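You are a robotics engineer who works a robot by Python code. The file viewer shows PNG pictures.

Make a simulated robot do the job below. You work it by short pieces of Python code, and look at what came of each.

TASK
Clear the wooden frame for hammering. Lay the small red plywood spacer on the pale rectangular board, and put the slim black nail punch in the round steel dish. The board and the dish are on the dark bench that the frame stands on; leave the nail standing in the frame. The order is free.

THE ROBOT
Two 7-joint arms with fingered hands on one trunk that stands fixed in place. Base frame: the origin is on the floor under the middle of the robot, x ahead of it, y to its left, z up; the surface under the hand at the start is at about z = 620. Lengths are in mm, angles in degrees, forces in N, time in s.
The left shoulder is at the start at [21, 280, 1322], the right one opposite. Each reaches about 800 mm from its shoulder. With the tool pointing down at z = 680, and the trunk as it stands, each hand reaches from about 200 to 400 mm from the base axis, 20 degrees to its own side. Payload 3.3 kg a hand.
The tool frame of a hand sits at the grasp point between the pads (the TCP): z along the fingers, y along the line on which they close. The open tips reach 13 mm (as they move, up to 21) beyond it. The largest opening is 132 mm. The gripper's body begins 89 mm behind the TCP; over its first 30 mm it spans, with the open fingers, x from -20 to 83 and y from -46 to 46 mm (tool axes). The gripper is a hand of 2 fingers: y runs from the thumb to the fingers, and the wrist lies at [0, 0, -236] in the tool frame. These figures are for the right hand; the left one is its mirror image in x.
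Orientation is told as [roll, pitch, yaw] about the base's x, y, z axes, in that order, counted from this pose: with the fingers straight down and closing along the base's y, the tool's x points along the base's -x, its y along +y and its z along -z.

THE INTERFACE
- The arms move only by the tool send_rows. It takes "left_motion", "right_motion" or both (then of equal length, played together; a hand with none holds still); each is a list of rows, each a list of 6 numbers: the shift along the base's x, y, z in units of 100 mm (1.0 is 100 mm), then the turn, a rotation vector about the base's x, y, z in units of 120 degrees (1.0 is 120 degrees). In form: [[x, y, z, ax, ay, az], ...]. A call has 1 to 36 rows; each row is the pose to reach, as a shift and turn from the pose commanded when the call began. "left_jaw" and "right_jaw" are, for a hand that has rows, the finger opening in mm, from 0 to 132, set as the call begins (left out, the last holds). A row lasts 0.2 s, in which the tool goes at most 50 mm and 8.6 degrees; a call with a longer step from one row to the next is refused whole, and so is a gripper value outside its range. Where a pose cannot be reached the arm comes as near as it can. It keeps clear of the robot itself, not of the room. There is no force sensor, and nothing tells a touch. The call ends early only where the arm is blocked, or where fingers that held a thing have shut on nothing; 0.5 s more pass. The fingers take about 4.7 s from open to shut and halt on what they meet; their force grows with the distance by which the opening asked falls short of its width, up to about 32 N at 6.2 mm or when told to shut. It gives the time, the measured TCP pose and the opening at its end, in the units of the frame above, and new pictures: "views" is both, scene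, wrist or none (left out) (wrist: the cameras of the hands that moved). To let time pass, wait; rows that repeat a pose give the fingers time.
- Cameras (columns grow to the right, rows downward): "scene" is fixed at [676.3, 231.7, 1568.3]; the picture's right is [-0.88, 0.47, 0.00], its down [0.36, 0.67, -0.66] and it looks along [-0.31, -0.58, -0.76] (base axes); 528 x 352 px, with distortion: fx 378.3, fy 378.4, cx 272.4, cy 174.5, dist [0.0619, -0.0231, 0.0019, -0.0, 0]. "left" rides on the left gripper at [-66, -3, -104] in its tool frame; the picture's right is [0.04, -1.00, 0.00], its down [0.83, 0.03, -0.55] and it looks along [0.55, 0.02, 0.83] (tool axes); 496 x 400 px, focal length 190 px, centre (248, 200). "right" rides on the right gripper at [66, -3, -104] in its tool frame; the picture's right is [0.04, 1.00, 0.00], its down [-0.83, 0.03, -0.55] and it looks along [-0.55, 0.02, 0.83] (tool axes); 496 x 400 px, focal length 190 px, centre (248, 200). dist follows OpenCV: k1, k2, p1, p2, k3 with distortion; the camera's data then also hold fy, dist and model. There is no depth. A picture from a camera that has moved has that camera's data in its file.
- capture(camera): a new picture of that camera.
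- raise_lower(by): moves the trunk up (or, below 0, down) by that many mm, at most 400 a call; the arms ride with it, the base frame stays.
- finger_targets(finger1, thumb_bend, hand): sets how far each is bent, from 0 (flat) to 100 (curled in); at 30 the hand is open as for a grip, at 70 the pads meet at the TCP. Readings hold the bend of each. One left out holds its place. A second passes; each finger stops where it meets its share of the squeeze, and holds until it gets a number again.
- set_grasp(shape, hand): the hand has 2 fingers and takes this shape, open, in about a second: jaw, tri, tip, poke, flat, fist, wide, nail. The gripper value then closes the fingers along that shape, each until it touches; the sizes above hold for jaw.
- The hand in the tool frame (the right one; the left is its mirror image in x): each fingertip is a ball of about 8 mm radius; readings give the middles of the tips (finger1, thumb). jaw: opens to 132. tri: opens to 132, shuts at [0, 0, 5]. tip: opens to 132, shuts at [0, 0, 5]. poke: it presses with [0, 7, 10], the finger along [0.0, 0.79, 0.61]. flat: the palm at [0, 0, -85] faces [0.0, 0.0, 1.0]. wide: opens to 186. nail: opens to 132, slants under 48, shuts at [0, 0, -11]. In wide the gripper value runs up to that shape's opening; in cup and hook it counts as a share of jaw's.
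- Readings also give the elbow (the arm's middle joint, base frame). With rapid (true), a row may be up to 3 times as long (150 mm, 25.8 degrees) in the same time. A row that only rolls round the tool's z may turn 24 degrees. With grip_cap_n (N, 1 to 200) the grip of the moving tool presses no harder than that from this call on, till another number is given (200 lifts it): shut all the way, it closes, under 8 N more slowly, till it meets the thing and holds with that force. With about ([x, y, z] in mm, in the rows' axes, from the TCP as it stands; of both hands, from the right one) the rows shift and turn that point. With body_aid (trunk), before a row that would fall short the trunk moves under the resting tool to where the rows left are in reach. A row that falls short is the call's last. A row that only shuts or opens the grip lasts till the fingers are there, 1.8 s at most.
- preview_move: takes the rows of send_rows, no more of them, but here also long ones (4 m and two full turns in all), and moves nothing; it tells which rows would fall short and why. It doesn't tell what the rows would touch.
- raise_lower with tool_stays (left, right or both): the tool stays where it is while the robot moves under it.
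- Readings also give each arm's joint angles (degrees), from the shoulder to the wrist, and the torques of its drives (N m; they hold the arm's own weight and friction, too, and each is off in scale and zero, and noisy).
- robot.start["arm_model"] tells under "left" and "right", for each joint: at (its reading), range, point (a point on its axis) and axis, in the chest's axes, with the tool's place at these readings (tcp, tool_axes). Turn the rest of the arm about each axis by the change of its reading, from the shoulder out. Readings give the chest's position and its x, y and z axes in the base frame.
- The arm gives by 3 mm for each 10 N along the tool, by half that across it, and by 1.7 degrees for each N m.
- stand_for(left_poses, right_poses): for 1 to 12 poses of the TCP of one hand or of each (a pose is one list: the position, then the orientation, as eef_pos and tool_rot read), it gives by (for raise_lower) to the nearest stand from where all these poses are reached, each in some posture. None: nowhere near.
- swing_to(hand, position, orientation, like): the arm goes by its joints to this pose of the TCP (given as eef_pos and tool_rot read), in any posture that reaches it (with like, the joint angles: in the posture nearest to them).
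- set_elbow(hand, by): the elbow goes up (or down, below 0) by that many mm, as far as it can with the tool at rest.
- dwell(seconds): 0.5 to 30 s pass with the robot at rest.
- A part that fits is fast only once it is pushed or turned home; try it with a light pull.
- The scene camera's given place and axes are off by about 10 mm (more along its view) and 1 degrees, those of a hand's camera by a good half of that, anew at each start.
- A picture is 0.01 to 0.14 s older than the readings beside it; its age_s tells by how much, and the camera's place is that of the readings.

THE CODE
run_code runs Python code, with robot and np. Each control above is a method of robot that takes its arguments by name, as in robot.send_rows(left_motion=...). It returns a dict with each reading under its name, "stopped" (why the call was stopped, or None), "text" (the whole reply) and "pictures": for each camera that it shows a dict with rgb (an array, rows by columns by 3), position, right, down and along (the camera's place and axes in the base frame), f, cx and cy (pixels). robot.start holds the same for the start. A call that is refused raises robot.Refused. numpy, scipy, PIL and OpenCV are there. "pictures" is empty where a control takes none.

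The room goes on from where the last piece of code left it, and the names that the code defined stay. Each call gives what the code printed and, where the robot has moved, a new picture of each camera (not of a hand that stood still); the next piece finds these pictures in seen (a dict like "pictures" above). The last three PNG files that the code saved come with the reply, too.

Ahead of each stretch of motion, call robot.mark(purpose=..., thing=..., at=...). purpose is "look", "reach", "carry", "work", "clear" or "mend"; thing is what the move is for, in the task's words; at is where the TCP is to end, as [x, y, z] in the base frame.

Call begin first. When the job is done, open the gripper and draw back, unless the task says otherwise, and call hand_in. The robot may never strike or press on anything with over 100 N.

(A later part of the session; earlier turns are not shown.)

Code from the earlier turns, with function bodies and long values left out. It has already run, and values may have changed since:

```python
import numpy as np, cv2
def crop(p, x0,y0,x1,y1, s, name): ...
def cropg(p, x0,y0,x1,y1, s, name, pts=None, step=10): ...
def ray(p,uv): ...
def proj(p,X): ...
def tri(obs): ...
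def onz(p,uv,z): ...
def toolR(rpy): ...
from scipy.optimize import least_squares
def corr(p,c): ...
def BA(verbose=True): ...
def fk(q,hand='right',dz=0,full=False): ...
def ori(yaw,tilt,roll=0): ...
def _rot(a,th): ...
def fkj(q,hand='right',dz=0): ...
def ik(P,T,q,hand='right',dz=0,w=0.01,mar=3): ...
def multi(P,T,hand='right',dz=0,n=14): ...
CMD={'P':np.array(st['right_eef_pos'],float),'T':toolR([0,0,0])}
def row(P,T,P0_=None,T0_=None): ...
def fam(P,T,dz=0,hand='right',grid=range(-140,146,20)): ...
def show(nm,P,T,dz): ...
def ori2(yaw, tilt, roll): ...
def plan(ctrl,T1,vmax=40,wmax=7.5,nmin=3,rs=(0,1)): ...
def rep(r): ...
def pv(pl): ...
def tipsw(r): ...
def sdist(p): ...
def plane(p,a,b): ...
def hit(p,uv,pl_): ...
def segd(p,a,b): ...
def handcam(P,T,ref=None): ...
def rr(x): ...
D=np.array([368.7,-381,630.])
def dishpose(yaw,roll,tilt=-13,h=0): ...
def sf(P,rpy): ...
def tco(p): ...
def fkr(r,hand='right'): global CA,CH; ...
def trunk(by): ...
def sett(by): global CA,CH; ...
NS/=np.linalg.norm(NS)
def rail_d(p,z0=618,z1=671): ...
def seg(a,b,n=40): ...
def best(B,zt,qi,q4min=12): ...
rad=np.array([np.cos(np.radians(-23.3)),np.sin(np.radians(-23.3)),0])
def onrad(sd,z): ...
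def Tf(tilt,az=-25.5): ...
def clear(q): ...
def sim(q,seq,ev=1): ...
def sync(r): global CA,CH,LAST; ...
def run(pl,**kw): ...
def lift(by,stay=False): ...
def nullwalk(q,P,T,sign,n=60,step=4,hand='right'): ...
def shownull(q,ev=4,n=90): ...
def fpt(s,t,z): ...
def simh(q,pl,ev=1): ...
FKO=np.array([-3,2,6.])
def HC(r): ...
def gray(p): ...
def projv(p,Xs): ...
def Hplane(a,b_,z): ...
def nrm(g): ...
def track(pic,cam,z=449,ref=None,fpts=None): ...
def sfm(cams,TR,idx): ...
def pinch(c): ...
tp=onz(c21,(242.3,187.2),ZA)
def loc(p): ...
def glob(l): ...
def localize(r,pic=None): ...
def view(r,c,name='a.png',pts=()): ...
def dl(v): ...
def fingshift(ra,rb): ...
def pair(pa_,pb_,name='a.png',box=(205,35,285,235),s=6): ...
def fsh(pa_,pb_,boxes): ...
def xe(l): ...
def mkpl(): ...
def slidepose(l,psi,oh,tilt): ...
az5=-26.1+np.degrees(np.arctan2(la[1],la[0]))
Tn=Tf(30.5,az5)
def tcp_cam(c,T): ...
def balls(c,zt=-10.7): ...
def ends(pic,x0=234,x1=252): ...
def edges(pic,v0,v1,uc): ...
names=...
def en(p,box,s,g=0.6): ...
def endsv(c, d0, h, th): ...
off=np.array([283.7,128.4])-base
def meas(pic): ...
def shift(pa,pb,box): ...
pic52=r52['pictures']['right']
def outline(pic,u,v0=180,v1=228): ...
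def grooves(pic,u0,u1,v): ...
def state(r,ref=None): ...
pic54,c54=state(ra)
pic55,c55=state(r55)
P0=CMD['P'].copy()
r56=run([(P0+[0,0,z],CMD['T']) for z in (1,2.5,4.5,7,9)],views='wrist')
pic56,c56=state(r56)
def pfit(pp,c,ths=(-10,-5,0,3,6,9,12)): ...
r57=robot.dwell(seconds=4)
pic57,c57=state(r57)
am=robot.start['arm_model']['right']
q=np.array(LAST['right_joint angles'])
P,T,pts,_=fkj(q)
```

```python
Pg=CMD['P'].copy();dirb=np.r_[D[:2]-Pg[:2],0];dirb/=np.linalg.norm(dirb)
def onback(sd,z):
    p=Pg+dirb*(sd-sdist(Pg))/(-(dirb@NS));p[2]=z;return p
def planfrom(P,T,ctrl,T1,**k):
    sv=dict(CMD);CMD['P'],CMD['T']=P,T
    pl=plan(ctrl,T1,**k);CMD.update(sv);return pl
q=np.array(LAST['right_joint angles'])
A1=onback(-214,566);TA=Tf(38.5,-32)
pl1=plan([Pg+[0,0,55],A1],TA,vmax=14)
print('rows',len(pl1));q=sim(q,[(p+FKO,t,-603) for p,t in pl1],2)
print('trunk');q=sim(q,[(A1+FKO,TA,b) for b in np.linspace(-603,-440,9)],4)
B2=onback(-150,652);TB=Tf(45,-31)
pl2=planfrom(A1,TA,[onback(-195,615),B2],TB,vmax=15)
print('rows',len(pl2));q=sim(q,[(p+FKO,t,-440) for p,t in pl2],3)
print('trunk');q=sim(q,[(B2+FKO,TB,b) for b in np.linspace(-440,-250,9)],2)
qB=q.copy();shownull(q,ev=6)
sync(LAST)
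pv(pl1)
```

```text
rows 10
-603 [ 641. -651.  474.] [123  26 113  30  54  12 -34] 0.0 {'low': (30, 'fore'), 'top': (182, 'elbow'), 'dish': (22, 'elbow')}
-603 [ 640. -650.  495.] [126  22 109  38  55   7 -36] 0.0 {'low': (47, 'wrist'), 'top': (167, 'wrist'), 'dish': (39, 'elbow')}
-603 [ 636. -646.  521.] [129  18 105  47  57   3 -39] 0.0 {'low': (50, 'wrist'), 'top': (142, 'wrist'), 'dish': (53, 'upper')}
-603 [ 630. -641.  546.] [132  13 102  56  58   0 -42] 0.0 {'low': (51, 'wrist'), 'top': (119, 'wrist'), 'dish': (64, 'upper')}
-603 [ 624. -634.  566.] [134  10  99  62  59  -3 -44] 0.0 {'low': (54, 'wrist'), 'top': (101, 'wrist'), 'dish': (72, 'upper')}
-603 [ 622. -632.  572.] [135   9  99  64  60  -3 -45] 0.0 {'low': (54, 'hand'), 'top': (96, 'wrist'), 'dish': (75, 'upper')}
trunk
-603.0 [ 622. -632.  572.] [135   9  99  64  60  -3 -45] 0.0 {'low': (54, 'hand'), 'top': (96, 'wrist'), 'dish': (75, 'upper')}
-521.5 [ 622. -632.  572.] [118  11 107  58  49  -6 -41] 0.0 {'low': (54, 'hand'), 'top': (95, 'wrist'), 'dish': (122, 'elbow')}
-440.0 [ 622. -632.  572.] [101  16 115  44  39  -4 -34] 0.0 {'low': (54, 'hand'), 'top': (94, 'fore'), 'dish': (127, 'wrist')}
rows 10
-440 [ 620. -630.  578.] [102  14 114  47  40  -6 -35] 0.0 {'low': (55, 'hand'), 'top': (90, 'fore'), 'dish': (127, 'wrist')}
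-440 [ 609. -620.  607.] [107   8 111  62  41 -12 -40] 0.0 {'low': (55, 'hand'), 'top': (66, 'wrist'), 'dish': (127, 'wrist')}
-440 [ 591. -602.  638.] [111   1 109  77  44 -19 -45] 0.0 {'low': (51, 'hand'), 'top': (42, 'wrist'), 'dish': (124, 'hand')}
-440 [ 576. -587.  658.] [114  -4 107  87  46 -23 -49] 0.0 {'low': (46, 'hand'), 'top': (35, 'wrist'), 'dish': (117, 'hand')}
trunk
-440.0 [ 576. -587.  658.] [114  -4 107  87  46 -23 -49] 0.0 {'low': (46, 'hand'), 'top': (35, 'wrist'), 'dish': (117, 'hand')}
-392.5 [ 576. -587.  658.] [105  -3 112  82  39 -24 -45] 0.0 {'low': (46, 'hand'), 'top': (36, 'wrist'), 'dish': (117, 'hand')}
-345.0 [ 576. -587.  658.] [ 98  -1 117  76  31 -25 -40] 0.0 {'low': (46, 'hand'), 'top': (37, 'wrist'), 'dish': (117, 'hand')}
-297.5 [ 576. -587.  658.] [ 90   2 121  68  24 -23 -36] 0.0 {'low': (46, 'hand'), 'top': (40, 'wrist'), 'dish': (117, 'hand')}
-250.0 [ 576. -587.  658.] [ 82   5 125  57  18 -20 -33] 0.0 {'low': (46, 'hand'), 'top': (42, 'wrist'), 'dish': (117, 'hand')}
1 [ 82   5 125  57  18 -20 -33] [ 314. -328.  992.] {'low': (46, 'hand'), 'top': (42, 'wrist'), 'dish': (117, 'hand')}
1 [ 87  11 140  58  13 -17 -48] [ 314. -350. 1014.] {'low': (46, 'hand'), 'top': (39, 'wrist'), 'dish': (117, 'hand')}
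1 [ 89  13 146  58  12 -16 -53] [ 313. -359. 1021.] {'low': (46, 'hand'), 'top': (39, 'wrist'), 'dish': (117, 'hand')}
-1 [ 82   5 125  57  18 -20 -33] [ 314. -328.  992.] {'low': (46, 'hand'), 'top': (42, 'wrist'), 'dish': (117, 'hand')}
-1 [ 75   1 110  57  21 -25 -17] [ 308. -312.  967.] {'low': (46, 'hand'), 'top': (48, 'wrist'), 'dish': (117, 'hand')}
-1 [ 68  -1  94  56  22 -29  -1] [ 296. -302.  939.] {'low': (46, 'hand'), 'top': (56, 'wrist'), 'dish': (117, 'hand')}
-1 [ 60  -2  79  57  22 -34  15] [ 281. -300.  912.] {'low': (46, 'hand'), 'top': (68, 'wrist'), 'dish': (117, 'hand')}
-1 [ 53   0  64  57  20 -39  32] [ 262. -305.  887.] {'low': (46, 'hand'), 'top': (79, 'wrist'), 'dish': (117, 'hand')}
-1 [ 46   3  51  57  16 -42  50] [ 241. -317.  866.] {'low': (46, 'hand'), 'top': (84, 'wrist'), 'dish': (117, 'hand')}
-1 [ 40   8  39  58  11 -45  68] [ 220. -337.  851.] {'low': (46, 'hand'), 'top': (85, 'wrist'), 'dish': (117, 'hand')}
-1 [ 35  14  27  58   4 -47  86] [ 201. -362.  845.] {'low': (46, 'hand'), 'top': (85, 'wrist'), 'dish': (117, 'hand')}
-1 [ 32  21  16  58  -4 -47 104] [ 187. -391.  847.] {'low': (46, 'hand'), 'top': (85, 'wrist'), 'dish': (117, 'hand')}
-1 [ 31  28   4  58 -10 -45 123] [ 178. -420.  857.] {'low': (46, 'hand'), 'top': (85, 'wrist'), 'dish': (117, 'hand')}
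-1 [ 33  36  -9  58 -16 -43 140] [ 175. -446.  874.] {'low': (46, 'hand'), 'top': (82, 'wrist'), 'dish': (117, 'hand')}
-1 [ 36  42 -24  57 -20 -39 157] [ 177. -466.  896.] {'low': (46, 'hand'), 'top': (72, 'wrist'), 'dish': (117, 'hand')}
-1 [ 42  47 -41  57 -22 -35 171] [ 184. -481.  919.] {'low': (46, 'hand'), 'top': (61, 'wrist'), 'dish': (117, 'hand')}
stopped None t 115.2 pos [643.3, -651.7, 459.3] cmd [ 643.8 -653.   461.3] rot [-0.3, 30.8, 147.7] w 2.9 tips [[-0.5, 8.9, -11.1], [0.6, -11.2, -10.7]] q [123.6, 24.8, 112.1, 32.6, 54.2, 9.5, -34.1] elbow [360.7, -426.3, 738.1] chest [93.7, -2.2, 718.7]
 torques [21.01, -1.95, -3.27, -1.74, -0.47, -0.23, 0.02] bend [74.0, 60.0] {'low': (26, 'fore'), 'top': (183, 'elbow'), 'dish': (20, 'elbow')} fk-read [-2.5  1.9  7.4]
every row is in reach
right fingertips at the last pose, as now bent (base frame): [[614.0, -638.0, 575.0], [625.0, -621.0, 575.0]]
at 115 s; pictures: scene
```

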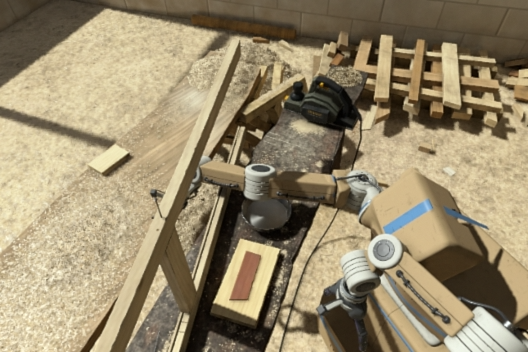

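```python
q=np.array(LAST['right_joint angles'])
A1=onback(-222,582);TA=Tf(38,-32)
pl1=plan([Pg+[0,0,60],A1],TA,vmax=14)
print('rows',len(pl1));q=sim(q,[(p+FKO,t,-603) for p,t in pl1],3)
print('trunk');q=sim(q,[(A1+FKO,TA,b) for b in np.linspace(-603,-433,9)],8)
B2=onback(-158,645);TB=Tf(42,-31)
pl2=planfrom(A1,TA,[onback(-195,620),B2],TB,vmax=15)
print('rows',len(pl2));q=sim(q,[(p+FKO,t,-433) for p,t in pl2],3)
print('trunk');q=sim(q,[(B2+FKO,TB,b) for b in np.linspace(-433,-243,9)],4)
P_,T_,_,_=fkj(q);w=nullwalk(q,P_,T_,-1,n=60)
for k in range(0,len(w),6): print(np.round(w[k]).astype(int),np.round(fkj(w[k])[2][3]))
TD=Tf(30.5,-25)
for k in (30,38,44):
    print('from',np.round(w[k]))
    pl3=planfrom(B2,TB,[onback(-105,715),onback(-40,770),onback(130,745),np.r_[D[:2],672]],TD,vmax=18,rs=(0.3,0.95))
    print(len(pl3));sim(w[k],[(p+FKO,t,-243) for p,t in pl3],2 if k==38 else 6)
print([(round(sdist(p)),round(p[2])) for p,t in pl3])
sync(LAST)
```

```text
rows 12
-603 [ 641. -651.  473.] [123  27 114  29  54  13 -34] 0.0 {'low': (29, 'fore'), 'top': (183, 'elbow'), 'dish': (21, 'elbow')}
-603 [ 640. -650.  503.] [127  22 108  38  56   8 -36] 0.0 {'low': (50, 'wrist'), 'top': (160, 'wrist'), 'dish': (43, 'elbow')}
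-603 [ 636. -646.  540.] [131  17 104  48  58   4 -39] 0.0 {'low': (59, 'wrist'), 'top': (125, 'wrist'), 'dish': (60, 'upper')}
-603 [ 630. -641.  574.] [135  13 100  55  60   2 -41] 0.0 {'low': (69, 'wrist'), 'top': (94, 'wrist'), 'dish': (73, 'upper')}
-603 [ 628. -638.  588.] [136  12  99  58  61   1 -43] 0.0 {'low': (72, 'hand'), 'top': (82, 'wrist'), 'dish': (79, 'upper')}
trunk
-603.0 [ 628. -638.  588.] [136  12  99  58  61   1 -43] 0.0 {'low': (72, 'hand'), 'top': (82, 'wrist'), 'dish': (79, 'upper')}
-433.0 [ 628. -638.  588.] [101  19 116  36  40   1 -33] 0.0 {'low': (72, 'hand'), 'top': (80, 'fore'), 'dish': (145, 'wrist')}
rows 8
-433 [ 624. -635.  594.] [102  17 115  42  41  -2 -34] 0.0 {'low': (71, 'hand'), 'top': (75, 'wrist'), 'dish': (144, 'wrist')}
-433 [ 606. -617.  623.] [108   8 110  62  43 -11 -40] 0.0 {'low': (65, 'hand'), 'top': (47, 'wrist'), 'dish': (140, 'hand')}
-433 [ 586. -597.  647.] [111   0 108  77  46 -17 -46] 0.0 {'low': (55, 'hand'), 'top': (29, 'wrist'), 'dish': (129, 'hand')}
-433 [ 582. -592.  651.] [112  -1 108  80  47 -18 -47] 0.0 {'low': (53, 'hand'), 'top': (27, 'wrist'), 'dish': (126, 'hand')}
trunk
-433.0 [ 582. -592.  651.] [112  -1 108  80  47 -18 -47] 0.0 {'low': (53, 'hand'), 'top': (27, 'wrist'), 'dish': (126, 'hand')}
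-338.0 [ 582. -592.  651.] [ 96   3 117  68  33 -19 -39] 0.0 {'low': (53, 'hand'), 'top': (29, 'wrist'), 'dish': (126, 'hand')}
-243.0 [ 582. -592.  651.] [ 79  10 125  46  21 -13 -31] 0.0 {'low': (53, 'hand'), 'top': (33, 'wrist'), 'dish': (126, 'hand')}
[ 79  10 125  46  21 -13 -31] [ 304. -352.  987.]
[ 73   7 109  45  24 -18 -15] [ 300. -340.  968.]
[ 67   5  93  45  25 -24   1] [ 292. -332.  948.]
[ 61   4  78  45  25 -30  17] [ 281. -329.  926.]
[ 55   5  63  46  22 -35  34] [ 266. -331.  906.]
[ 49   8  49  47  17 -40  51] [ 249. -340.  888.]
[ 43  12  37  48  11 -43  69] [ 232. -355.  875.]
[ 39  17  25  48   3 -45  87] [ 216. -376.  869.]
[ 37  23  14  48  -5 -45 106] [ 204. -399.  872.]
[ 37  29   1  47 -13 -43 124] [ 198. -422.  881.]
[ 39  35 -13  46 -18 -39 141] [ 197. -443.  897.]
from [ 49.   8.  49.  47.  17. -40.  51.]
28
-243 [ 579. -590.  656.] [ 48   6  49  50  18 -42  51] 0.0 {'low': (53, 'hand'), 'top': (74, 'wrist'), 'dish': (126, 'hand')}
-243 [ 548. -559.  701.] [ 41  -2  42  76  29 -57  45] 0.0 {'low': (68, 'hand'), 'top': (42, 'wrist'), 'dish': (123, 'hand')}
-243 [ 487. -499.  739.] [ 27   4  14 100  63 -78  38] 0.0 {'low': (52, 'fing'), 'top': (68, 'hand'), 'dish': (109, 'fing')}
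-243 [ 414. -426.  735.] [ 12  37 -26 122  71 -97  81] 0.0 {'low': (74, 'fing'), 'top': (97, 'cam'), 'dish': (59, 'fing')}
-243 [ 371. -384.  696.] [  6  40 -36 127  68 -94  94] 0.0 {'low': (112, 'fing'), 'top': (160, 'cam'), 'dish': (20, 'fing')}
-243 [ 366. -379.  678.] [  4  36 -35 125  70 -90  89] 0.0 {'low': (117, 'fing'), 'top': (177, 'cam'), 'dish': (2, 'fing')}
from [ 42.  13.  33.  48.   8. -44.  75.]
28
-243 [ 579. -590.  656.] [ 41  12  33  51   9 -46  75] 0.0 {'low': (53, 'hand'), 'top': (78, 'wrist'), 'dish': (126, 'hand')}
-243 [ 571. -582.  669.] [ 38  10  32  60  10 -51  74] 0.0 {'low': (55, 'hand'), 'top': (66, 'wrist'), 'dish': (126, 'hand')}
-243 [ 561. -572.  685.] [ 35   9  31  68  12 -57  74] 0.0 {'low': (60, 'hand'), 'top': (52, 'wrist'), 'dish': (126, 'hand')}
-243 [ 548. -559.  701.] [ 32   7  29  78  15 -62  73] 0.0 {'low': (68, 'hand'), 'top': (42, 'wrist'), 'dish': (123, 'hand')}
-243 [ 531. -542.  717.] [ 28   6  25  87  19 -68  73] 0.0 {'low': (70, 'fing'), 'top': (43, 'wrist'), 'dish': (121, 'hand')}
-243 [ 511. -522.  730.] [ 24   7  20  96  23 -75  74] 0.0 {'low': (59, 'fing'), 'top': (52, 'wrist'), 'dish': (121, 'hand')}
-243 [ 487. -499.  739.] [ 19  10  14 104  27 -82  77] 0.0 {'low': (52, 'fing'), 'top': (68, 'hand'), 'dish': (109, 'fing')}
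-243 [ 462. -474.  743.] [ 14  14   8 112  30 -88  82] 0.0 {'low': (54, 'fing'), 'top': (66, 'cam'), 'dish': (87, 'fing')}
-243 [ 437. -449.  742.] [  8  18   3 119  31 -92  89] 0.0 {'low': (60, 'fing'), 'top': (76, 'cam'), 'dish': (69, 'fing')}
-243 [ 414. -426.  735.] [  4  21  -2 124  30 -94  95] 0.0 {'low': (74, 'fing'), 'top': (97, 'cam'), 'dish': (59, 'fing')}
-243 [ 394. -407.  724.] [  0  23  -6 128  30 -94 101] 0.0 {'low': (90, 'fing'), 'top': (121, 'cam'), 'dish': (48, 'fing')}
-243 [ 380. -393.  710.] [ -3  24  -9 129  29 -93 105] 0.0 {'low': (103, 'fing'), 'top': (142, 'cam'), 'dish': (34, 'fing')}
-243 [ 371. -384.  696.] [ -5  24 -10 129  29 -92 105] 0.0 {'low': (112, 'fing'), 'top': (160, 'cam'), 'dish': (20, 'fing')}
-243 [ 367. -380.  683.] [ -7  24 -11 128  29 -89 106] 0.0 {'low': (116, 'fing'), 'top': (173, 'cam'), 'dish': (7, 'fing')}
-243 [ 366. -379.  678.] [ -7  23 -11 127  29 -88 106] 0.0 {'low': (117, 'fing'), 'top': (177, 'cam'), 'dish': (2, 'fing')}
from [ 39.  19.  22.  48.   0. -45.  94.]
28
-243 [ 579. -590.  656.] [ 37  18  22  52   0 -47  94] 0.0 {'low': (53, 'hand'), 'top': (78, 'wrist'), 'dish': (126, 'hand')}
-243 [ 548. -559.  701.] [ 28  14  22  78   2 -64  94] 0.0 {'low': (68, 'hand'), 'top': (42, 'wrist'), 'dish': (123, 'hand')}
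-243 [ 487. -499.  739.] [ 17  11  18 105   5 -82  96] 0.0 {'low': (52, 'fing'), 'top': (68, 'hand'), 'dish': (109, 'fing')}
-243 [ 414. -426.  735.] [  4  12  10 125   6 -94 105] 0.0 {'low': (74, 'fing'), 'top': (97, 'cam'), 'dish': (59, 'fing')}
-243 [ 371. -384.  696.] [ -6  13   3 129   4 -91 113] 0.0 {'low': (112, 'fing'), 'top': (160, 'cam'), 'dish': (20, 'fing')}
-243 [ 366. -379.  678.] [ -9  15   1 127   4 -87 117] 0.0 {'low': (117, 'fing'), 'top': (177, 'cam'), 'dish': (2, 'fing')}
[(-154, 650), (-149, 656), (-144, 663), (-137, 671), (-129, 679), (-121, 687), (-111, 695), (-100, 703), (-87, 711), (-74, 718), (-59, 724), (-44, 729), (-27, 733), (-10, 736), (8, 737), (26, 737), (43, 736), (60, 733), (76, 729), (90, 724), (103, 718), (114, 711), (123, 704), (130, 697), (135, 690), (139, 683), (141, 677), (142, 672)]
stopped None t 115.2 pos [643.3, -651.7, 459.3] cmd [ 643.8 -653.   461.3] rot [-0.3, 30.8, 147.7] w 2.9 tips [[-0.5, 8.9, -11.1], [0.6, -11.2, -10.7]] q [123.6, 24.8, 112.1, 32.6, 54.2, 9.5, -34.1] elbow [360.7, -426.3, 738.1] chest [93.7, -2.2, 718.7]
 torques [21.01, -1.95, -3.27, -1.74, -0.47, -0.23, 0.02] bend [74.0, 60.0] {'low': (26, 'fore'), 'top': (183, 'elbow'), 'dish': (20, 'elbow')} fk-read [-2.5  1.9  7.4]
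at 115 s; pictures: none, as the robot has not moved
```

```python
robot.mark(purpose='carry',thing='black nail punch',at=[float(D[0]),float(D[1]),636.0])
r58=run(pl1,views='wrist')
pic58=r58['pictures']['right']
pair(pic57,pic58,box=(195,120,295,290),s=5)
```

```text
stopped None t 118.6 pos [631.2, -639.3, 582.5] cmd [ 630.5 -639.9  582. ] rot [0.1, 37.9, 148.0] w 3.2 tips [[-0.1, 8.6, -9.8], [0.7, -10.6, -13.1]] q [139.3, 11.2, 100.2, 59.3, 59.8, 2.1, -44.4] elbow [368.1, -362.6, 815.9] chest [95.9, -1.3, 714.9]
 torques [19.99, -3.47, -5.4, -1.79, -0.52, -0.37, 0.03] bend [74.0, 88.0] {'low': (72, 'hand'), 'top': (83, 'wrist'), 'dish': (77, 'upper')} fk-read [-2.7  1.3  4.8]
at 119 s; pictures: scene, right, a.png
```

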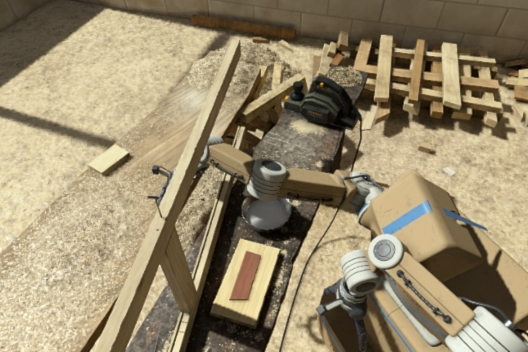

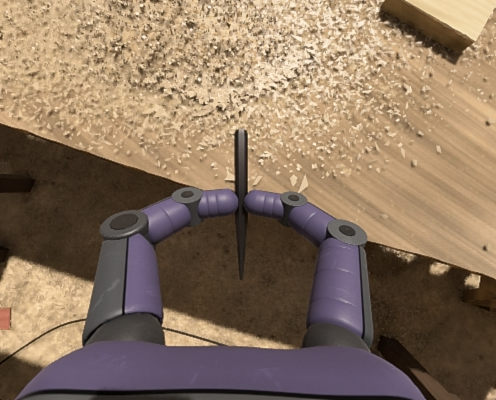

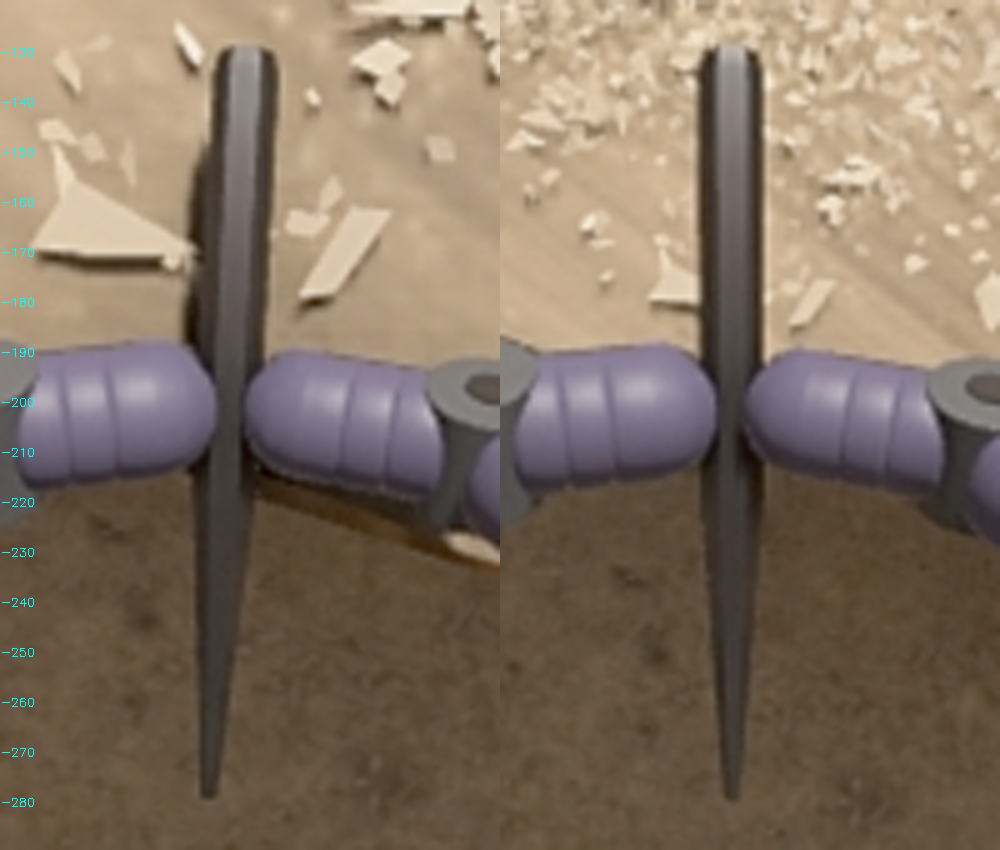

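```python
r59=lift(170,stay=True)
pic59=robot.capture(camera='right')['pictures']['right']
print(grooves(pic58,203,225,200),grooves(pic58,255,278,203),grooves(pic59,203,225,200),grooves(pic59,255,278,203))
print('butt',shift(pic58,pic59,(235,124,247,136)),'point',shift(pic58,pic59,(236,268,247,283)))
pair(pic58,pic59,box=(195,120,295,290),s=5)
```

```text
stopped None t 121.8 pos [631.3, -640.5, 580.9] cmd [ 630.5 -639.9  582. ] rot [0.1, 37.9, 148.0] w 3.1 tips [[-1.3, 9.4, -10.9], [0.7, -10.6, -13.1]] q [102.6, 18.7, 116.9, 38.5, 39.6, 0.2, -34.7] elbow [331.7, -396.2, 875.9] chest [49.8, -3.5, 889.7]
 torques [22.62, -1.17, -4.34, -1.44, -0.53, -0.36, 0.0] bend [74.0, 87.0] {'low': (72, 'hand'), 'top': (80, 'fore'), 'dish': (145, 'wrist')} fk-read [-3.   0.9  5.4]
 left [345.9, -11.1, 807.7] [0.1, -0.1, 0.0] [0.975, 0.0005, -0.2221] [-171.0, 590.0]
[207.0, 216.58] [264.1, 273.6] [206.9, 216.38] [263.92, 273.28]
butt (0.57, 0.13, 0.98) point (-1.35, 0.12, 0.958)
at 122 s; pictures: scene, left, a.png
```

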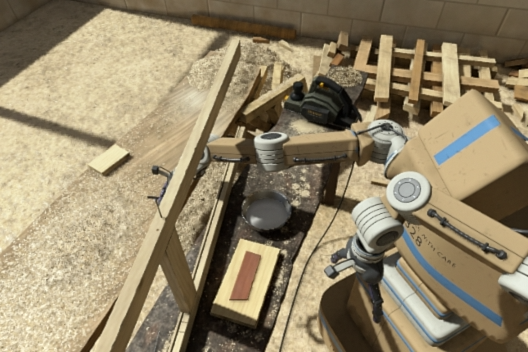

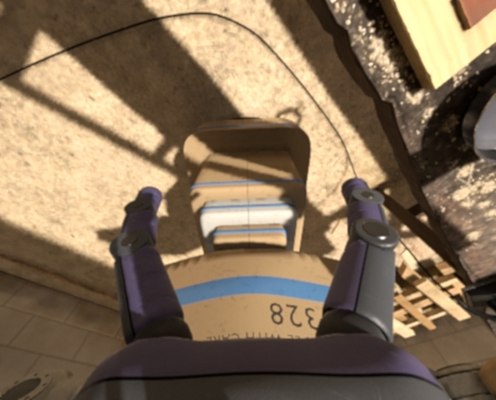

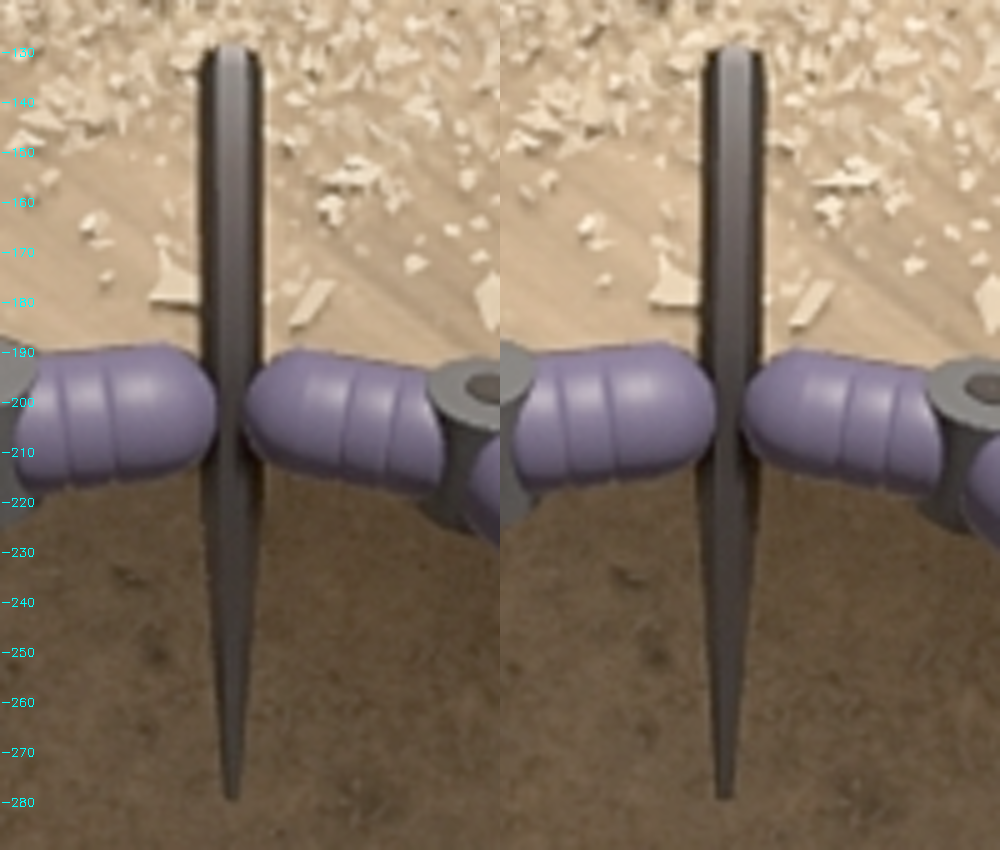

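```python
q=np.array(LAST['right_joint angles'])
B2=onback(-160,632);TB=Tf(39.5,-32)
pl2=plan([onback(-195,615),B2],TB,vmax=13)
print('rows',len(pl2));q=simh(q,[(p+FKO,t) for p,t in pl2],3)
print('trunk');q=sim(q,[(B2+FKO,TB,b) for b in np.linspace(-433,-238,9)],4)
P_,T_,_,_=fkj(q);w=nullwalk(q,P_,T_,-1,n=60)
for k in range(0,len(w),6): print(np.round(w[k]).astype(int),np.round(fkj(w[k])[2][3]))
sync(LAST);pv(pl2)
```

```text
rows 8
[ 624. -635.  593.] [104  16 116  44  40  -2 -36] 0.0 {'low': (71, 'hand'), 'top': (74, 'fore'), 'dish': (144, 'wrist')}
[ 607. -617.  617.] [109   8 112  62  43  -9 -41] 0.0 {'low': (65, 'hand'), 'top': (50, 'wrist'), 'dish': (141, 'hand')}
[ 587. -598.  635.] [113   1 110  75  45 -14 -45] 0.0 {'low': (53, 'hand'), 'top': (32, 'wrist'), 'dish': (128, 'hand')}
[ 583. -594.  638.] [113   0 110  77  46 -14 -46] 0.0 {'low': (51, 'hand'), 'top': (30, 'wrist'), 'dish': (125, 'hand')}
trunk
-433.0 [ 583. -594.  638.] [112   1 110  76  45 -14 -46] 0.0 {'low': (51, 'hand'), 'top': (31, 'wrist'), 'dish': (125, 'hand')}
-335.5 [ 583. -594.  638.] [ 95   5 119  63  33 -14 -38] 0.0 {'low': (51, 'hand'), 'top': (32, 'wrist'), 'dish': (125, 'hand')}
-238.0 [ 583. -594.  638.] [ 75  15 127  34  21  -5 -30] 0.0 {'low': (51, 'hand'), 'top': (37, 'wrist'), 'dish': (125, 'hand')}
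[ 75  15 127  34  21  -5 -30] [ 291. -375.  977.]
[ 71  13 111  32  25 -10 -14] [ 288. -368.  966.]
[ 67  11  95  31  26 -16   2] [ 284. -363.  954.]
[ 62  10  79  31  26 -23  19] [ 278. -358.  940.]
[ 57  10  64  33  23 -29  35] [ 269. -356.  925.]
[ 52  11  50  35  18 -35  52] [ 257. -358.  910.]
[ 48  14  37  36  12 -39  69] [ 244. -367.  898.]
[ 44  18  24  37   4 -41  87] [ 231. -382.  892.]
[ 42  23  12  37  -4 -41 105] [ 221. -401.  893.]
[ 43  29  -1  36 -12 -39 123] [ 217. -418.  902.]
[ 45  33 -16  35 -18 -35 140] [ 218. -433.  915.]
stopped None t 121.8 pos [631.3, -640.5, 580.9] cmd [ 630.5 -639.9  582. ] rot [0.1, 37.9, 148.0] w 3.1 tips [[-1.3, 9.4, -10.9], [0.7, -10.6, -13.1]] q [102.6, 18.7, 116.9, 38.5, 39.6, 0.2, -34.7] elbow [331.7, -396.2, 875.9] chest [49.8, -3.5, 889.7]
 torques [22.62, -1.17, -4.34, -1.44, -0.53, -0.36, 0.0] bend [74.0, 87.0] {'low': (72, 'hand'), 'top': (80, 'fore'), 'dish': (145, 'wrist')} fk-read [-3.   0.9  5.4]
every row is in reach
right fingertips at the last pose, as now bent (base frame): [[575.0, -600.0, 641.0], [585.0, -582.0, 642.0]]
at 122 s; pictures: scene
```

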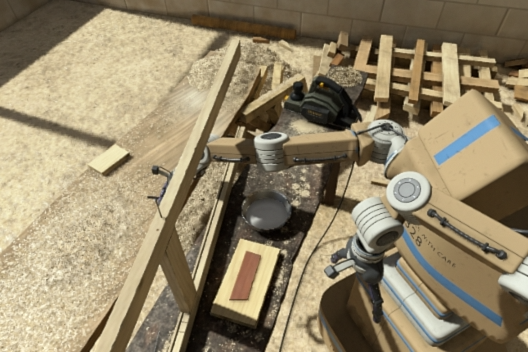

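```python
r60=run(pl2,views='wrist')
pic60=r60['pictures']['right']
sb=shift(pic59,pic60,(236,124,248,136));print('butt',sb)
if r60['stopped'] is None and abs(sb[1])<1.5:
    r61=lift(183,stay=True)
    pic61=robot.capture(camera='right')['pictures']['right']
    pair(pic60,pic61,box=(195,120,295,290),s=5)
    print(grooves(pic61,203,225,200),grooves(pic61,255,278,203))
else:
    pair(pic59,pic60,box=(195,120,295,290),s=5)
```

```text
stopped None t 124.0 pos [585.4, -595.6, 632.4] cmd [ 585.9 -595.8  632. ] rot [-0.2, 39.6, 147.9] w 3.1 tips [[-1.3, 9.4, -10.9], [0.7, -10.6, -13.1]] q [112.4, 0.5, 108.8, 77.4, 46.4, -15.7, -45.6] elbow [353.1, -312.5, 927.4] chest [49.7, -3.1, 889.8]
 torques [22.12, -1.49, -7.07, -1.35, -0.42, -0.34, 0.05] bend [74.0, 87.0] {'low': (50, 'hand'), 'top': (32, 'wrist'), 'dish': (125, 'hand')} fk-read [-3.9 -0.7  4.6]
butt (0.09, 0.26, 0.92)
stopped None t 127.1 pos [586.8, -596.4, 630.4] cmd [ 585.9 -595.8  632. ] rot [-0.2, 39.6, 147.8] w 3.0 tips [[-1.3, 9.4, -10.9], [0.3, -10.8, -10.8]] q [77.2, 13.5, 126.4, 37.3, 22.0, -6.8, -30.4] elbow [295.3, -372.4, 972.5] chest [19.7, -2.3, 1072.2]
 torques [20.85, 1.61, -3.55, -1.33, -0.7, -0.33, 0.02] bend [74.0, 59.0] {'low': (50, 'hand'), 'top': (39, 'wrist'), 'dish': (125, 'hand')} fk-read [-2.8  1.5  5.3]
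 left [345.1, -10.9, 989.8] [0.1, -0.1, -0.1] [0.9969, 0.0002, -0.0783] [-354.0, 407.0]
[206.78, 216.16] [263.72, 273.14]
at 127 s; pictures: scene, right, left, a.png
```

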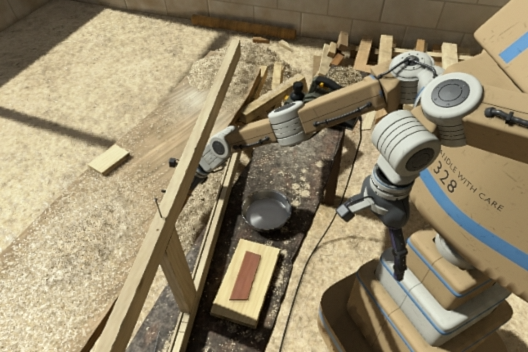

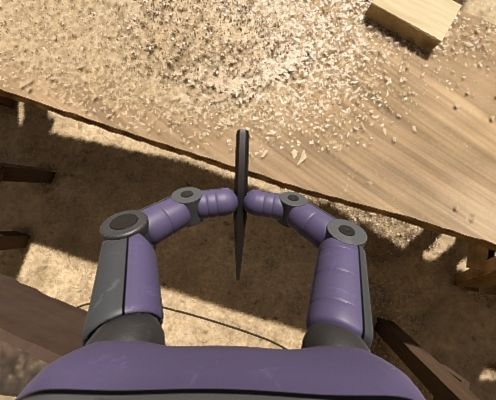

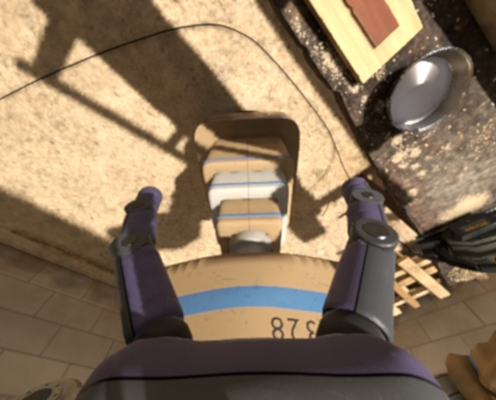

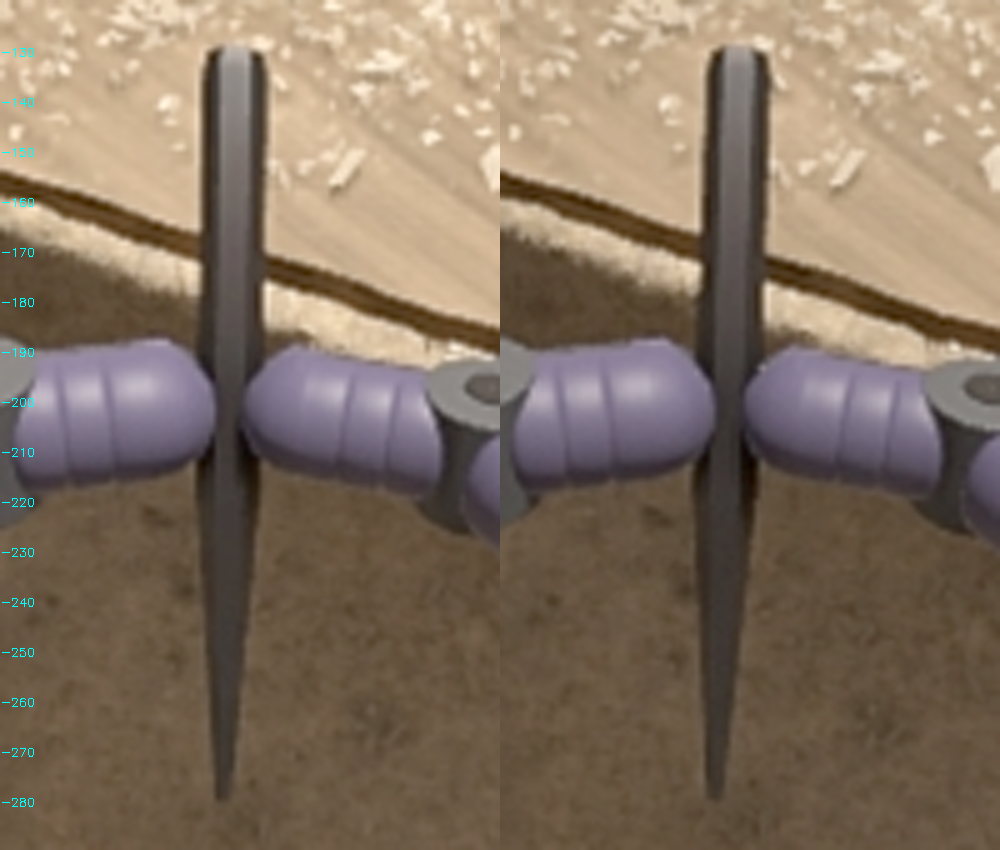

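```python
q=np.array(LAST['right_joint angles'])
P_,T_,_,_=fkj(q);w=nullwalk(q,P_,T_,-1,n=60)
for k in range(0,len(w),4): print(k,np.round(w[k]).astype(int),np.round(fkj(w[k])[2][3]),clear(w[k]))
for azd in (-32,-55):
  TD=Tf(30.5,azd)
  for k in (32,38,44):
    print(azd,'from',np.round(w[k]))
    pl3=plan([onback(-105,690),onback(-50,775),onback(130,735),np.r_[D[:2],675]],TD,vmax=16,rs=(0.3,0.95))
    print(len(pl3));simh(w[k],[(p+FKO,t) for p,t in pl3],5)
```

```text
': (50, 'hand'), 'top': (39, 'wrist'), 'dish': (125, 'hand')}
4 [ 74  12 116  36  25 -10 -20] [ 294. -365.  965.] {'low': (50, 'hand'), 'top': (39, 'wrist'), 'dish': (125, 'hand')}
8 [ 71  10 105  36  26 -14  -9] [ 292. -360.  956.] {'low': (50, 'hand'), 'top': (41, 'wrist'), 'dish': (125, 'hand')}
12 [ 68   9  94  35  27 -18   1] [ 288. -356.  946.] {'low': (50, 'hand'), 'top': (45, 'wrist'), 'dish': (125, 'hand')}
16 [ 65   9  84  35  27 -23  12] [ 284. -352.  935.] {'low': (50, 'hand'), 'top': (50, 'wrist'), 'dish': (125, 'hand')}
20 [ 61   8  74  36  26 -27  23] [ 278. -350.  924.] {'low': (50, 'hand'), 'top': (57, 'wrist'), 'dish': (125, 'hand')}
24 [ 58   9  64  36  24 -31  34] [ 271. -350.  913.] {'low': (50, 'hand'), 'top': (66, 'wrist'), 'dish': (125, 'hand')}
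28 [ 54  10  54  38  21 -35  45] [ 262. -352.  902.] {'low': (50, 'hand'), 'top': (74, 'wrist'), 'dish': (125, 'hand')}
32 [ 51  11  45  39  17 -39  57] [ 253. -357.  892.] {'low': (50, 'hand'), 'top': (82, 'wrist'), 'dish': (125, 'hand')}
36 [ 47  13  37  40  13 -41  68] [ 243. -365.  883.] {'low': (50, 'hand'), 'top': (86, 'wrist'), 'dish': (125, 'hand')}
40 [ 45  16  29  41   7 -43  81] [ 233. -375.  878.] {'low': (50, 'hand'), 'top': (89, 'wrist'), 'dish': (125, 'hand')}
44 [ 43  20  21  41   2 -44  93] [ 225. -388.  876.] {'low': (50, 'hand'), 'top': (89, 'wrist'), 'dish': (125, 'hand')}
48 [ 42  23  13  41  -4 -44 105] [ 218. -401.  878.] {'low': (50, 'hand'), 'top': (89, 'wrist'), 'dish': (125, 'hand')}
52 [ 42  27   5  40 -10 -42 117] [ 214. -414.  883.] {'low': (50, 'hand'), 'top': (86, 'wrist'), 'dish': (125, 'hand')}
56 [ 42  31  -4  39 -15 -40 128] [ 213. -427.  891.] {'low': (50, 'hand'), 'top': (81, 'wrist'), 'dish': (125, 'hand')}
60 [ 44  34 -14  38 -19 -38 139] [ 213. -437.  900.] {'low': (50, 'hand'), 'top': (73, 'wrist'), 'dish': (125, 'hand')}
-32 from [ 51.  11.  45.  39.  17. -39.  57.]
32
[ 580. -591.  642.] [ 49  10  45  44  19 -42  56] 0.0 {'low': (50, 'hand'), 'top': (78, 'wrist'), 'dish': (125, 'hand')}
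[ 561. -572.  671.] [ 44   3  41  63  26 -53  51] 0.0 {'low': (52, 'hand'), 'top': (57, 'wrist'), 'dish': (121, 'hand')}
[ 527. -539.  709.] [ 36   0  31  84  41 -66  45] 0.0 {'low': (62, 'fing'), 'top': (42, 'wrist'), 'dish': (115, 'hand')}
[ 478. -490.  735.] [ 24  17  -3 101  72 -87  51] 0.0 {'low': (46, 'fing'), 'top': (74, 'hand'), 'dish': (95, 'fing')}
[ 422. -435.  733.] [  17   41  -32  119   71 -100   89] 0.0 {'low': (64, 'fing'), 'top': (91, 'cam'), 'dish': (57, 'fing')}
[ 382. -395.  710.] [  15   47  -45  127   63 -100  112] 0.0 {'low': (100, 'fing'), 'top': (140, 'cam'), 'dish': (34, 'fing')}
[ 366. -380.  685.] [ 13  47 -49 127  62 -96 117] 0.0 {'low': (117, 'fing'), 'top': (172, 'cam'), 'dish': (8, 'fing')}
[ 366. -379.  681.] [ 13  46 -49 126  62 -96 117] 0.0 {'low': (117, 'fing'), 'top': (175, 'cam'), 'dish': (5, 'fing')}
-32 from [ 46.  15.  33.  40.  10. -42.  74.]
32
[ 580. -591.  642.] [ 44  14  32  45  11 -45  74] 0.0 {'low': (50, 'hand'), 'top': (84, 'wrist'), 'dish': (125, 'hand')}
[ 561. -572.  671.] [ 38   9  30  65  16 -57  72] 0.0 {'low': (52, 'hand'), 'top': (57, 'wrist'), 'dish': (121, 'hand')}
[ 527. -539.  709.] [ 29   7  22  86  25 -71  71] 0.0 {'low': (62, 'fing'), 'top': (42, 'wrist'), 'dish': (115, 'hand')}
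[ 478. -490.  735.] [ 19  16   5 105  37 -87  80] 0.0 {'low': (46, 'fing'), 'top': (74, 'hand'), 'dish': (95, 'fing')}
[ 422. -435.  733.] [  9  29 -11 121  39 -97 101] 0.0 {'low': (64, 'fing'), 'top': (91, 'cam'), 'dish': (57, 'fing')}
[ 382. -395.  710.] [  3  36 -21 128  36 -98 118] 0.0 {'low': (100, 'fing'), 'top': (140, 'cam'), 'dish': (34, 'fing')}
[ 366. -380.  685.] [  1  37 -26 128  34 -95 125] 0.0 {'low': (117, 'fing'), 'top': (172, 'cam'), 'dish': (8, 'fing')}
[ 366. -379.  681.] [  0  37 -26 127  34 -94 125] 0.0 {'low': (117, 'fing'), 'top': (175, 'cam'), 'dish': (5, 'fing')}
-32 from [ 43.  20.  21.  41.   2. -44.  93.]
32
[ 580. -591.  642.] [ 41  19  21  46   2 -47  93] 0.0 {'low': (50, 'hand'), 'top': (85, 'wrist'), 'dish': (125, 'hand')}
[ 561. -572.  671.] [ 33  16  22  66   3 -59  93] 0.0 {'low': (52, 'hand'), 'top': (57, 'wrist'), 'dish': (121, 'hand')}
[ 527. -539.  709.] [ 25  13  19  87   7 -73  94] 0.0 {'low': (62, 'fing'), 'top': (42, 'wrist'), 'dish': (115, 'hand')}
[ 478. -490.  735.] [ 17  15  12 107  11 -87  99] 0.0 {'low': (46, 'fing'), 'top': (74, 'hand'), 'dish': (95, 'fing')}
[ 422. -435.  733.] [  7  19   3 122  13 -96 111] 0.0 {'low': (64, 'fing'), 'top': (91, 'cam'), 'dish': (57, 'fing')}
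[ 382. -395.  710.] [ -1  24  -5 129  10 -97 125] 0.0 {'low': (100, 'fing'), 'top': (140, 'cam'), 'dish': (34, 'fing')}
[ 366. -380.  685.] [ -4  26 -10 128   9 -94 132] 0.0 {'low': (117, 'fing'), 'top': (172, 'cam'), 'dish': (8, 'fing')}
[ 366. -379.  681.] [ -5  27 -10 128   9 -93 133] 0.0 {'low': (117, 'fing'), 'top': (175, 'cam'), 'dish': (5, 'fing')}
-55 from [ 51.  11.  45.  39.  17. -39.  57.]
32
[ 580. -591.  642.] [ 49  10  45  44  19 -42  56] 0.0 {'low': (50, 'hand'), 'top': (78, 'wrist'), 'dish': (125, 'hand')}
[ 561. -572.  671.] [ 44   3  41  63  26 -53  51] 0.0 {'low': (52, 'hand'), 'top': (57, 'wrist'), 'dish': (121, 'hand')}
[ 527. -539.  709.] [ 36   0  31  84  41 -66  46] 0.0 {'low': (62, 'fing'), 'top': (42, 'wrist'), 'dish': (115, 'hand')}
[ 478. -490.  735.] [ 26  25 -16  98  79 -91  64] 0.0 {'low': (46, 'fing'), 'top': (74, 'hand'), 'dish': (96, 'fing')}
[ 422. -435.  733.] [  31   48  -53  116   68 -107  118] 0.0 {'low': (64, 'fing'), 'top': (91, 'cam'), 'dish': (57, 'fing')}
[ 382. -395.  710.] [  26   47  -53  123   45 -110  149] 0.0 {'low': (100, 'fing'), 'top': (140, 'cam'), 'dish': (34, 'fing')}
[ 366. -380.  685.] [  21   44  -51  122   37 -109  159] 0.0 {'low': (117, 'fing'), 'top': (172, 'cam'), 'dish': (8, 'fing')}
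[ 366. -379.  681.] [  21   44  -51  121   37 -108  159] 0.0 {'low': (117, 'fing'), 'top': (175, 'cam'), 'dish': (5, 'fing')}
-55 from [ 46.  15.  33.  40.  10. -42.  74.]
32
[ 580. -591.  642.] [ 44  14  32  45  11 -45  74] 0.0 {'low': (50, 'hand'), 'top': (84, 'wrist'), 'dish': (125, 'hand')}
[ 561. -572.  671.] [ 38   9  30  65  16 -57  72] 0.0 {'low': (52, 'hand'), 'top': (57, 'wrist'), 'dish': (121, 'hand')}
[ 527. -539.  709.] [ 29   7  22  86  25 -71  71] 0.0 {'low': (62, 'fing'), 'top': (42, 'wrist'), 'dish': (115, 'hand')}
[ 478. -490.  735.] [ 20  24  -7 103  46 -90  90] 0.0 {'low': (46, 'fing'), 'top': (74, 'hand'), 'dish': (96, 'fing')}
[ 422. -435.  733.] [  20   42  -33  118   45 -104  126] 0.0 {'low': (64, 'fing'), 'top': (91, 'cam'), 'dish': (57, 'fing')}
[ 382. -395.  710.] [  22   45  -46  123   38 -109  151] 0.0 {'low': (100, 'fing'), 'top': (140, 'cam'), 'dish': (34, 'fing')}
[ 366. -380.  685.] [  21   44  -51  122   36 -109  159] 0.0 {'low': (117, 'fing'), 'top': (172, 'cam'), 'dish': (8, 'fing')}
[ 366. -379.  681.] [  21   44  -51  121   36 -108  160] 0.0 {'low': (117, 'fing'), 'top': (175, 'cam'), 'dish': (5, 'fing')}
-55 from [ 43.  20.  21.  41.   2. -44.  93.]
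32
[ 580. -591.  642.] [ 41  19  21  46   2 -47  93] 0.0 {'low': (50, 'hand'), 'top': (85, 'wrist'), 'dish': (125, 'hand')}
[ 561. -572.  671.] [ 33  16  22  66   3 -59  93] 0.0 {'low': (52, 'hand'), 'top': (57, 'wrist'), 'dish': (121, 'hand')}
[ 527. -539.  709.] [ 25  13  19  87   7 -73  94] 0.0 {'low': (62, 'fing'), 'top': (42, 'wrist'), 'dish': (115, 'hand')}
[ 478. -490.  735.] [ 17  22   1 105  19 -89 109] 0.0 {'low': (46, 'fing'), 'top': (74, 'hand'), 'dish': (96, 'fing')}
[ 422. -435.  733.] [  13   34  -16  119   21 -102  135] 0.0 {'low': (64, 'fing'), 'top': (91, 'cam'), 'dish': (57, 'fing')}
[ 382. -395.  710.] [  13   37  -28  124   17 -108  156] 0.0 {'low': (100, 'fing'), 'top': (140, 'cam'), 'dish': (34, 'fing')}
[ 366. -380.  685.] [  12   38  -33  122   16 -108  165] 0.0 {'low': (117, 'fing'), 'top': (172, 'cam'), 'dish': (8, 'fing')}
[ 366. -379.  681.] [  12   38  -34  122   16 -107  166] 0.0 {'low': (117, 'fing'), 'top': (175, 'cam'), 'dish': (5, 'fing')}
at 127 s; pictures: none, as the robot has not moved
```

```python
r62=robot.set_elbow(hand='right',by=-88);sync(r62)
pic62=robot.capture(camera='right')['pictures']['right']
pair(pic61,pic62,box=(195,120,295,290),s=5)
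print(grooves(pic62,203,225,200),grooves(pic62,255,278,203))
print(r62['text'][:300])
```

```text
stopped None t 129.1 pos [586.6, -596.8, 630.9] cmd [ 585.9 -595.8  632. ] rot [-0.1, 39.6, 147.8] w 3.0 tips [[-1.3, 9.4, -10.9], [0.3, -10.8, -10.8]] q [48.7, 12.5, 40.4, 39.3, 15.0, -40.1, 63.2] elbow [246.8, -359.2, 890.0] chest [19.7, -3.8, 1073.2]
 torques [18.95, 3.38, -1.69, 4.39, -0.31, 0.54, -0.02] bend [74.0, 59.0] {'low': (51, 'hand'), 'top': (84, 'wrist'), 'dish': (126, 'hand')} fk-read [-3.7 -1.2  5.6]
[206.76, 216.12] [263.66, 273.14]
time: 129.1
left_eef_pos: [345.1, -11.0, 990.2]
left_tool_rot: [0.1, -0.2, 0.0]
left_width: 131.9
left_shape: jaw
left_bend: [30.0, 30.0]
left_fingertips: [[-0.1, 73.4, 4.6], [0.2, -74.9, 5.4]]
left_joint angles: [149.5, -14.6, -114.9, 78.6, -58.7, 59.4, -81.7]
left_joint torques: [9.34, 7.15, 2.3,
at 129 s; pictures: scene, a.png
```

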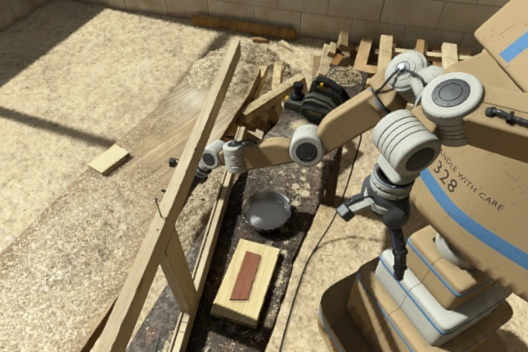

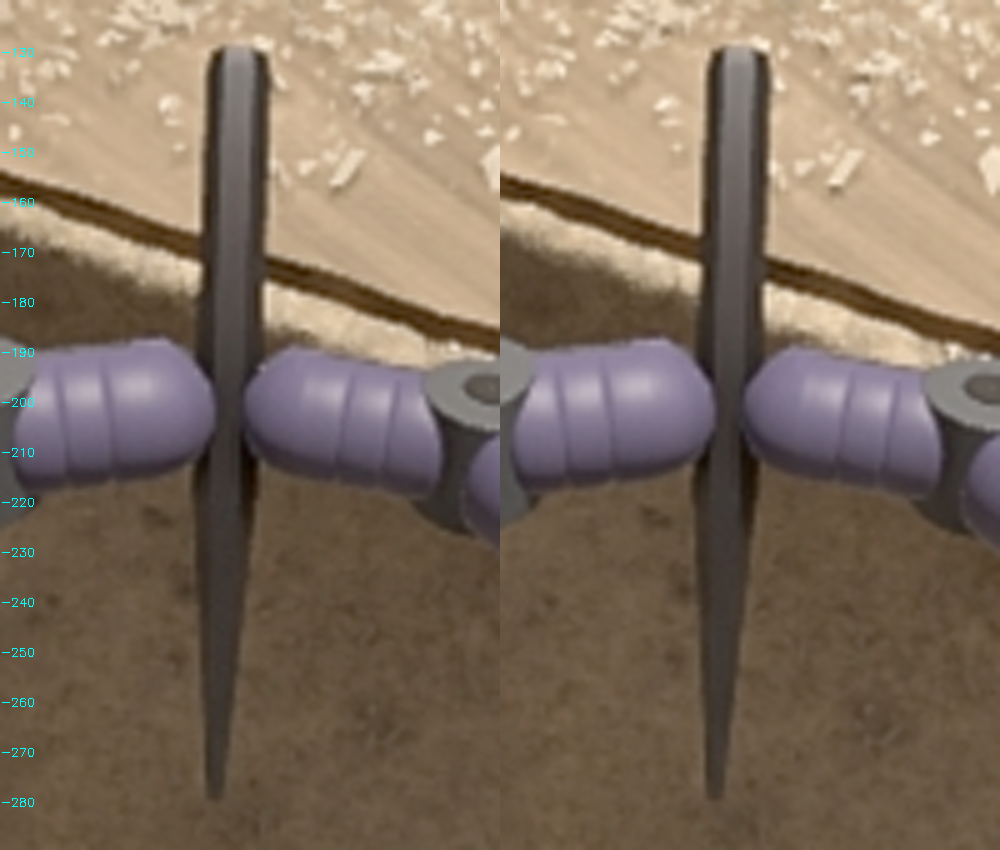

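```python
q=np.array(LAST['right_joint angles'])
azd=-25;TD=Tf(30.5,azd);ad=np.array([np.cos(np.radians(azd)),np.sin(np.radians(azd)),0])
ag=np.array([np.cos(np.radians(az5)),np.sin(np.radians(az5)),0])
PT=np.array([Tn.T@(ag*(d-59.5)+[0,0,1.3]) for d in np.linspace(0,100.5,30)])
PD=np.r_[D[:2],678]+9.3*ad
pl3=plan([onback(-105,690),onback(-50,780),onback(125,735),PD],TD,vmax=17,rs=(0.3,0.95))
print(len(pl3));qe=simh(q,[(p+FKO,t) for p,t in pl3],3);print(fkj(qe)[2][3])
print('punch-rail',[round(float(rail_d(p+PT@t.T).min()-4.5)) for p,t in pl3])
pv(pl3+[(PD-[0,0,45],TD)])
```

```text
30
[ 580. -591.  642.] [ 47  11  40  45  16 -43  62] 0.0 {'low': (50, 'hand'), 'top': (81, 'wrist'), 'dish': (125, 'hand')}
[ 569. -580.  659.] [ 43   7  38  57  20 -50  60] 0.0 {'low': (50, 'hand'), 'top': (68, 'wrist'), 'dish': (123, 'hand')}
[ 553. -564.  683.] [ 39   4  35  70  26 -58  58] 0.0 {'low': (57, 'hand'), 'top': (48, 'wrist'), 'dish': (120, 'hand')}
[ 530. -542.  708.] [ 34   3  27  84  35 -67  55] 0.0 {'low': (64, 'fing'), 'top': (40, 'wrist'), 'dish': (116, 'hand')}
[ 501. -513.  728.] [ 27   8  14  96  47 -79  56] 0.0 {'low': (49, 'fing'), 'top': (53, 'wrist'), 'dish': (118, 'fing')}
[ 468. -479.  739.] [ 19  19  -1 108  55 -91  66] 0.0 {'low': (50, 'fing'), 'top': (70, 'cam'), 'dish': (88, 'fing')}
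[ 433. -445.  737.] [ 12  28 -12 118  55 -97  81] 0.0 {'low': (59, 'fing'), 'top': (81, 'cam'), 'dish': (63, 'fing')}
[ 404. -415.  726.] [  7  33 -19 125  54 -98  92] 0.0 {'low': (79, 'fing'), 'top': (110, 'cam'), 'dish': (49, 'fing')}
[ 385. -395.  709.] [  4  35 -24 128  53 -96  98] 0.0 {'low': (98, 'fing'), 'top': (139, 'cam'), 'dish': (32, 'fing')}
[ 376. -385.  692.] [  2  34 -25 127  53 -94  98] 0.0 {'low': (107, 'fing'), 'top': (159, 'cam'), 'dish': (16, 'fing')}
[ 374. -383.  684.] [  1  33 -25 126  53 -92  97] 0.0 {'low': (108, 'fing'), 'top': (167, 'cam'), 'dish': (8, 'fing')}
[  46.7 -429.2  820.3]
punch-rail [81, 77, 71, 65, 59, 51, 43, 34, 26, 23, 27, 34, 40, 47, 53, 57, 60, 60, 60, 58, 57, 59, 62, 66, 69, 72, 74, 76, 76, 77]
every row is in reach
right fingertips at the last pose, as now bent (base frame): [[368.0, -392.0, 643.0], [377.0, -373.0, 643.0]]
at 129 s; pictures: scene
```

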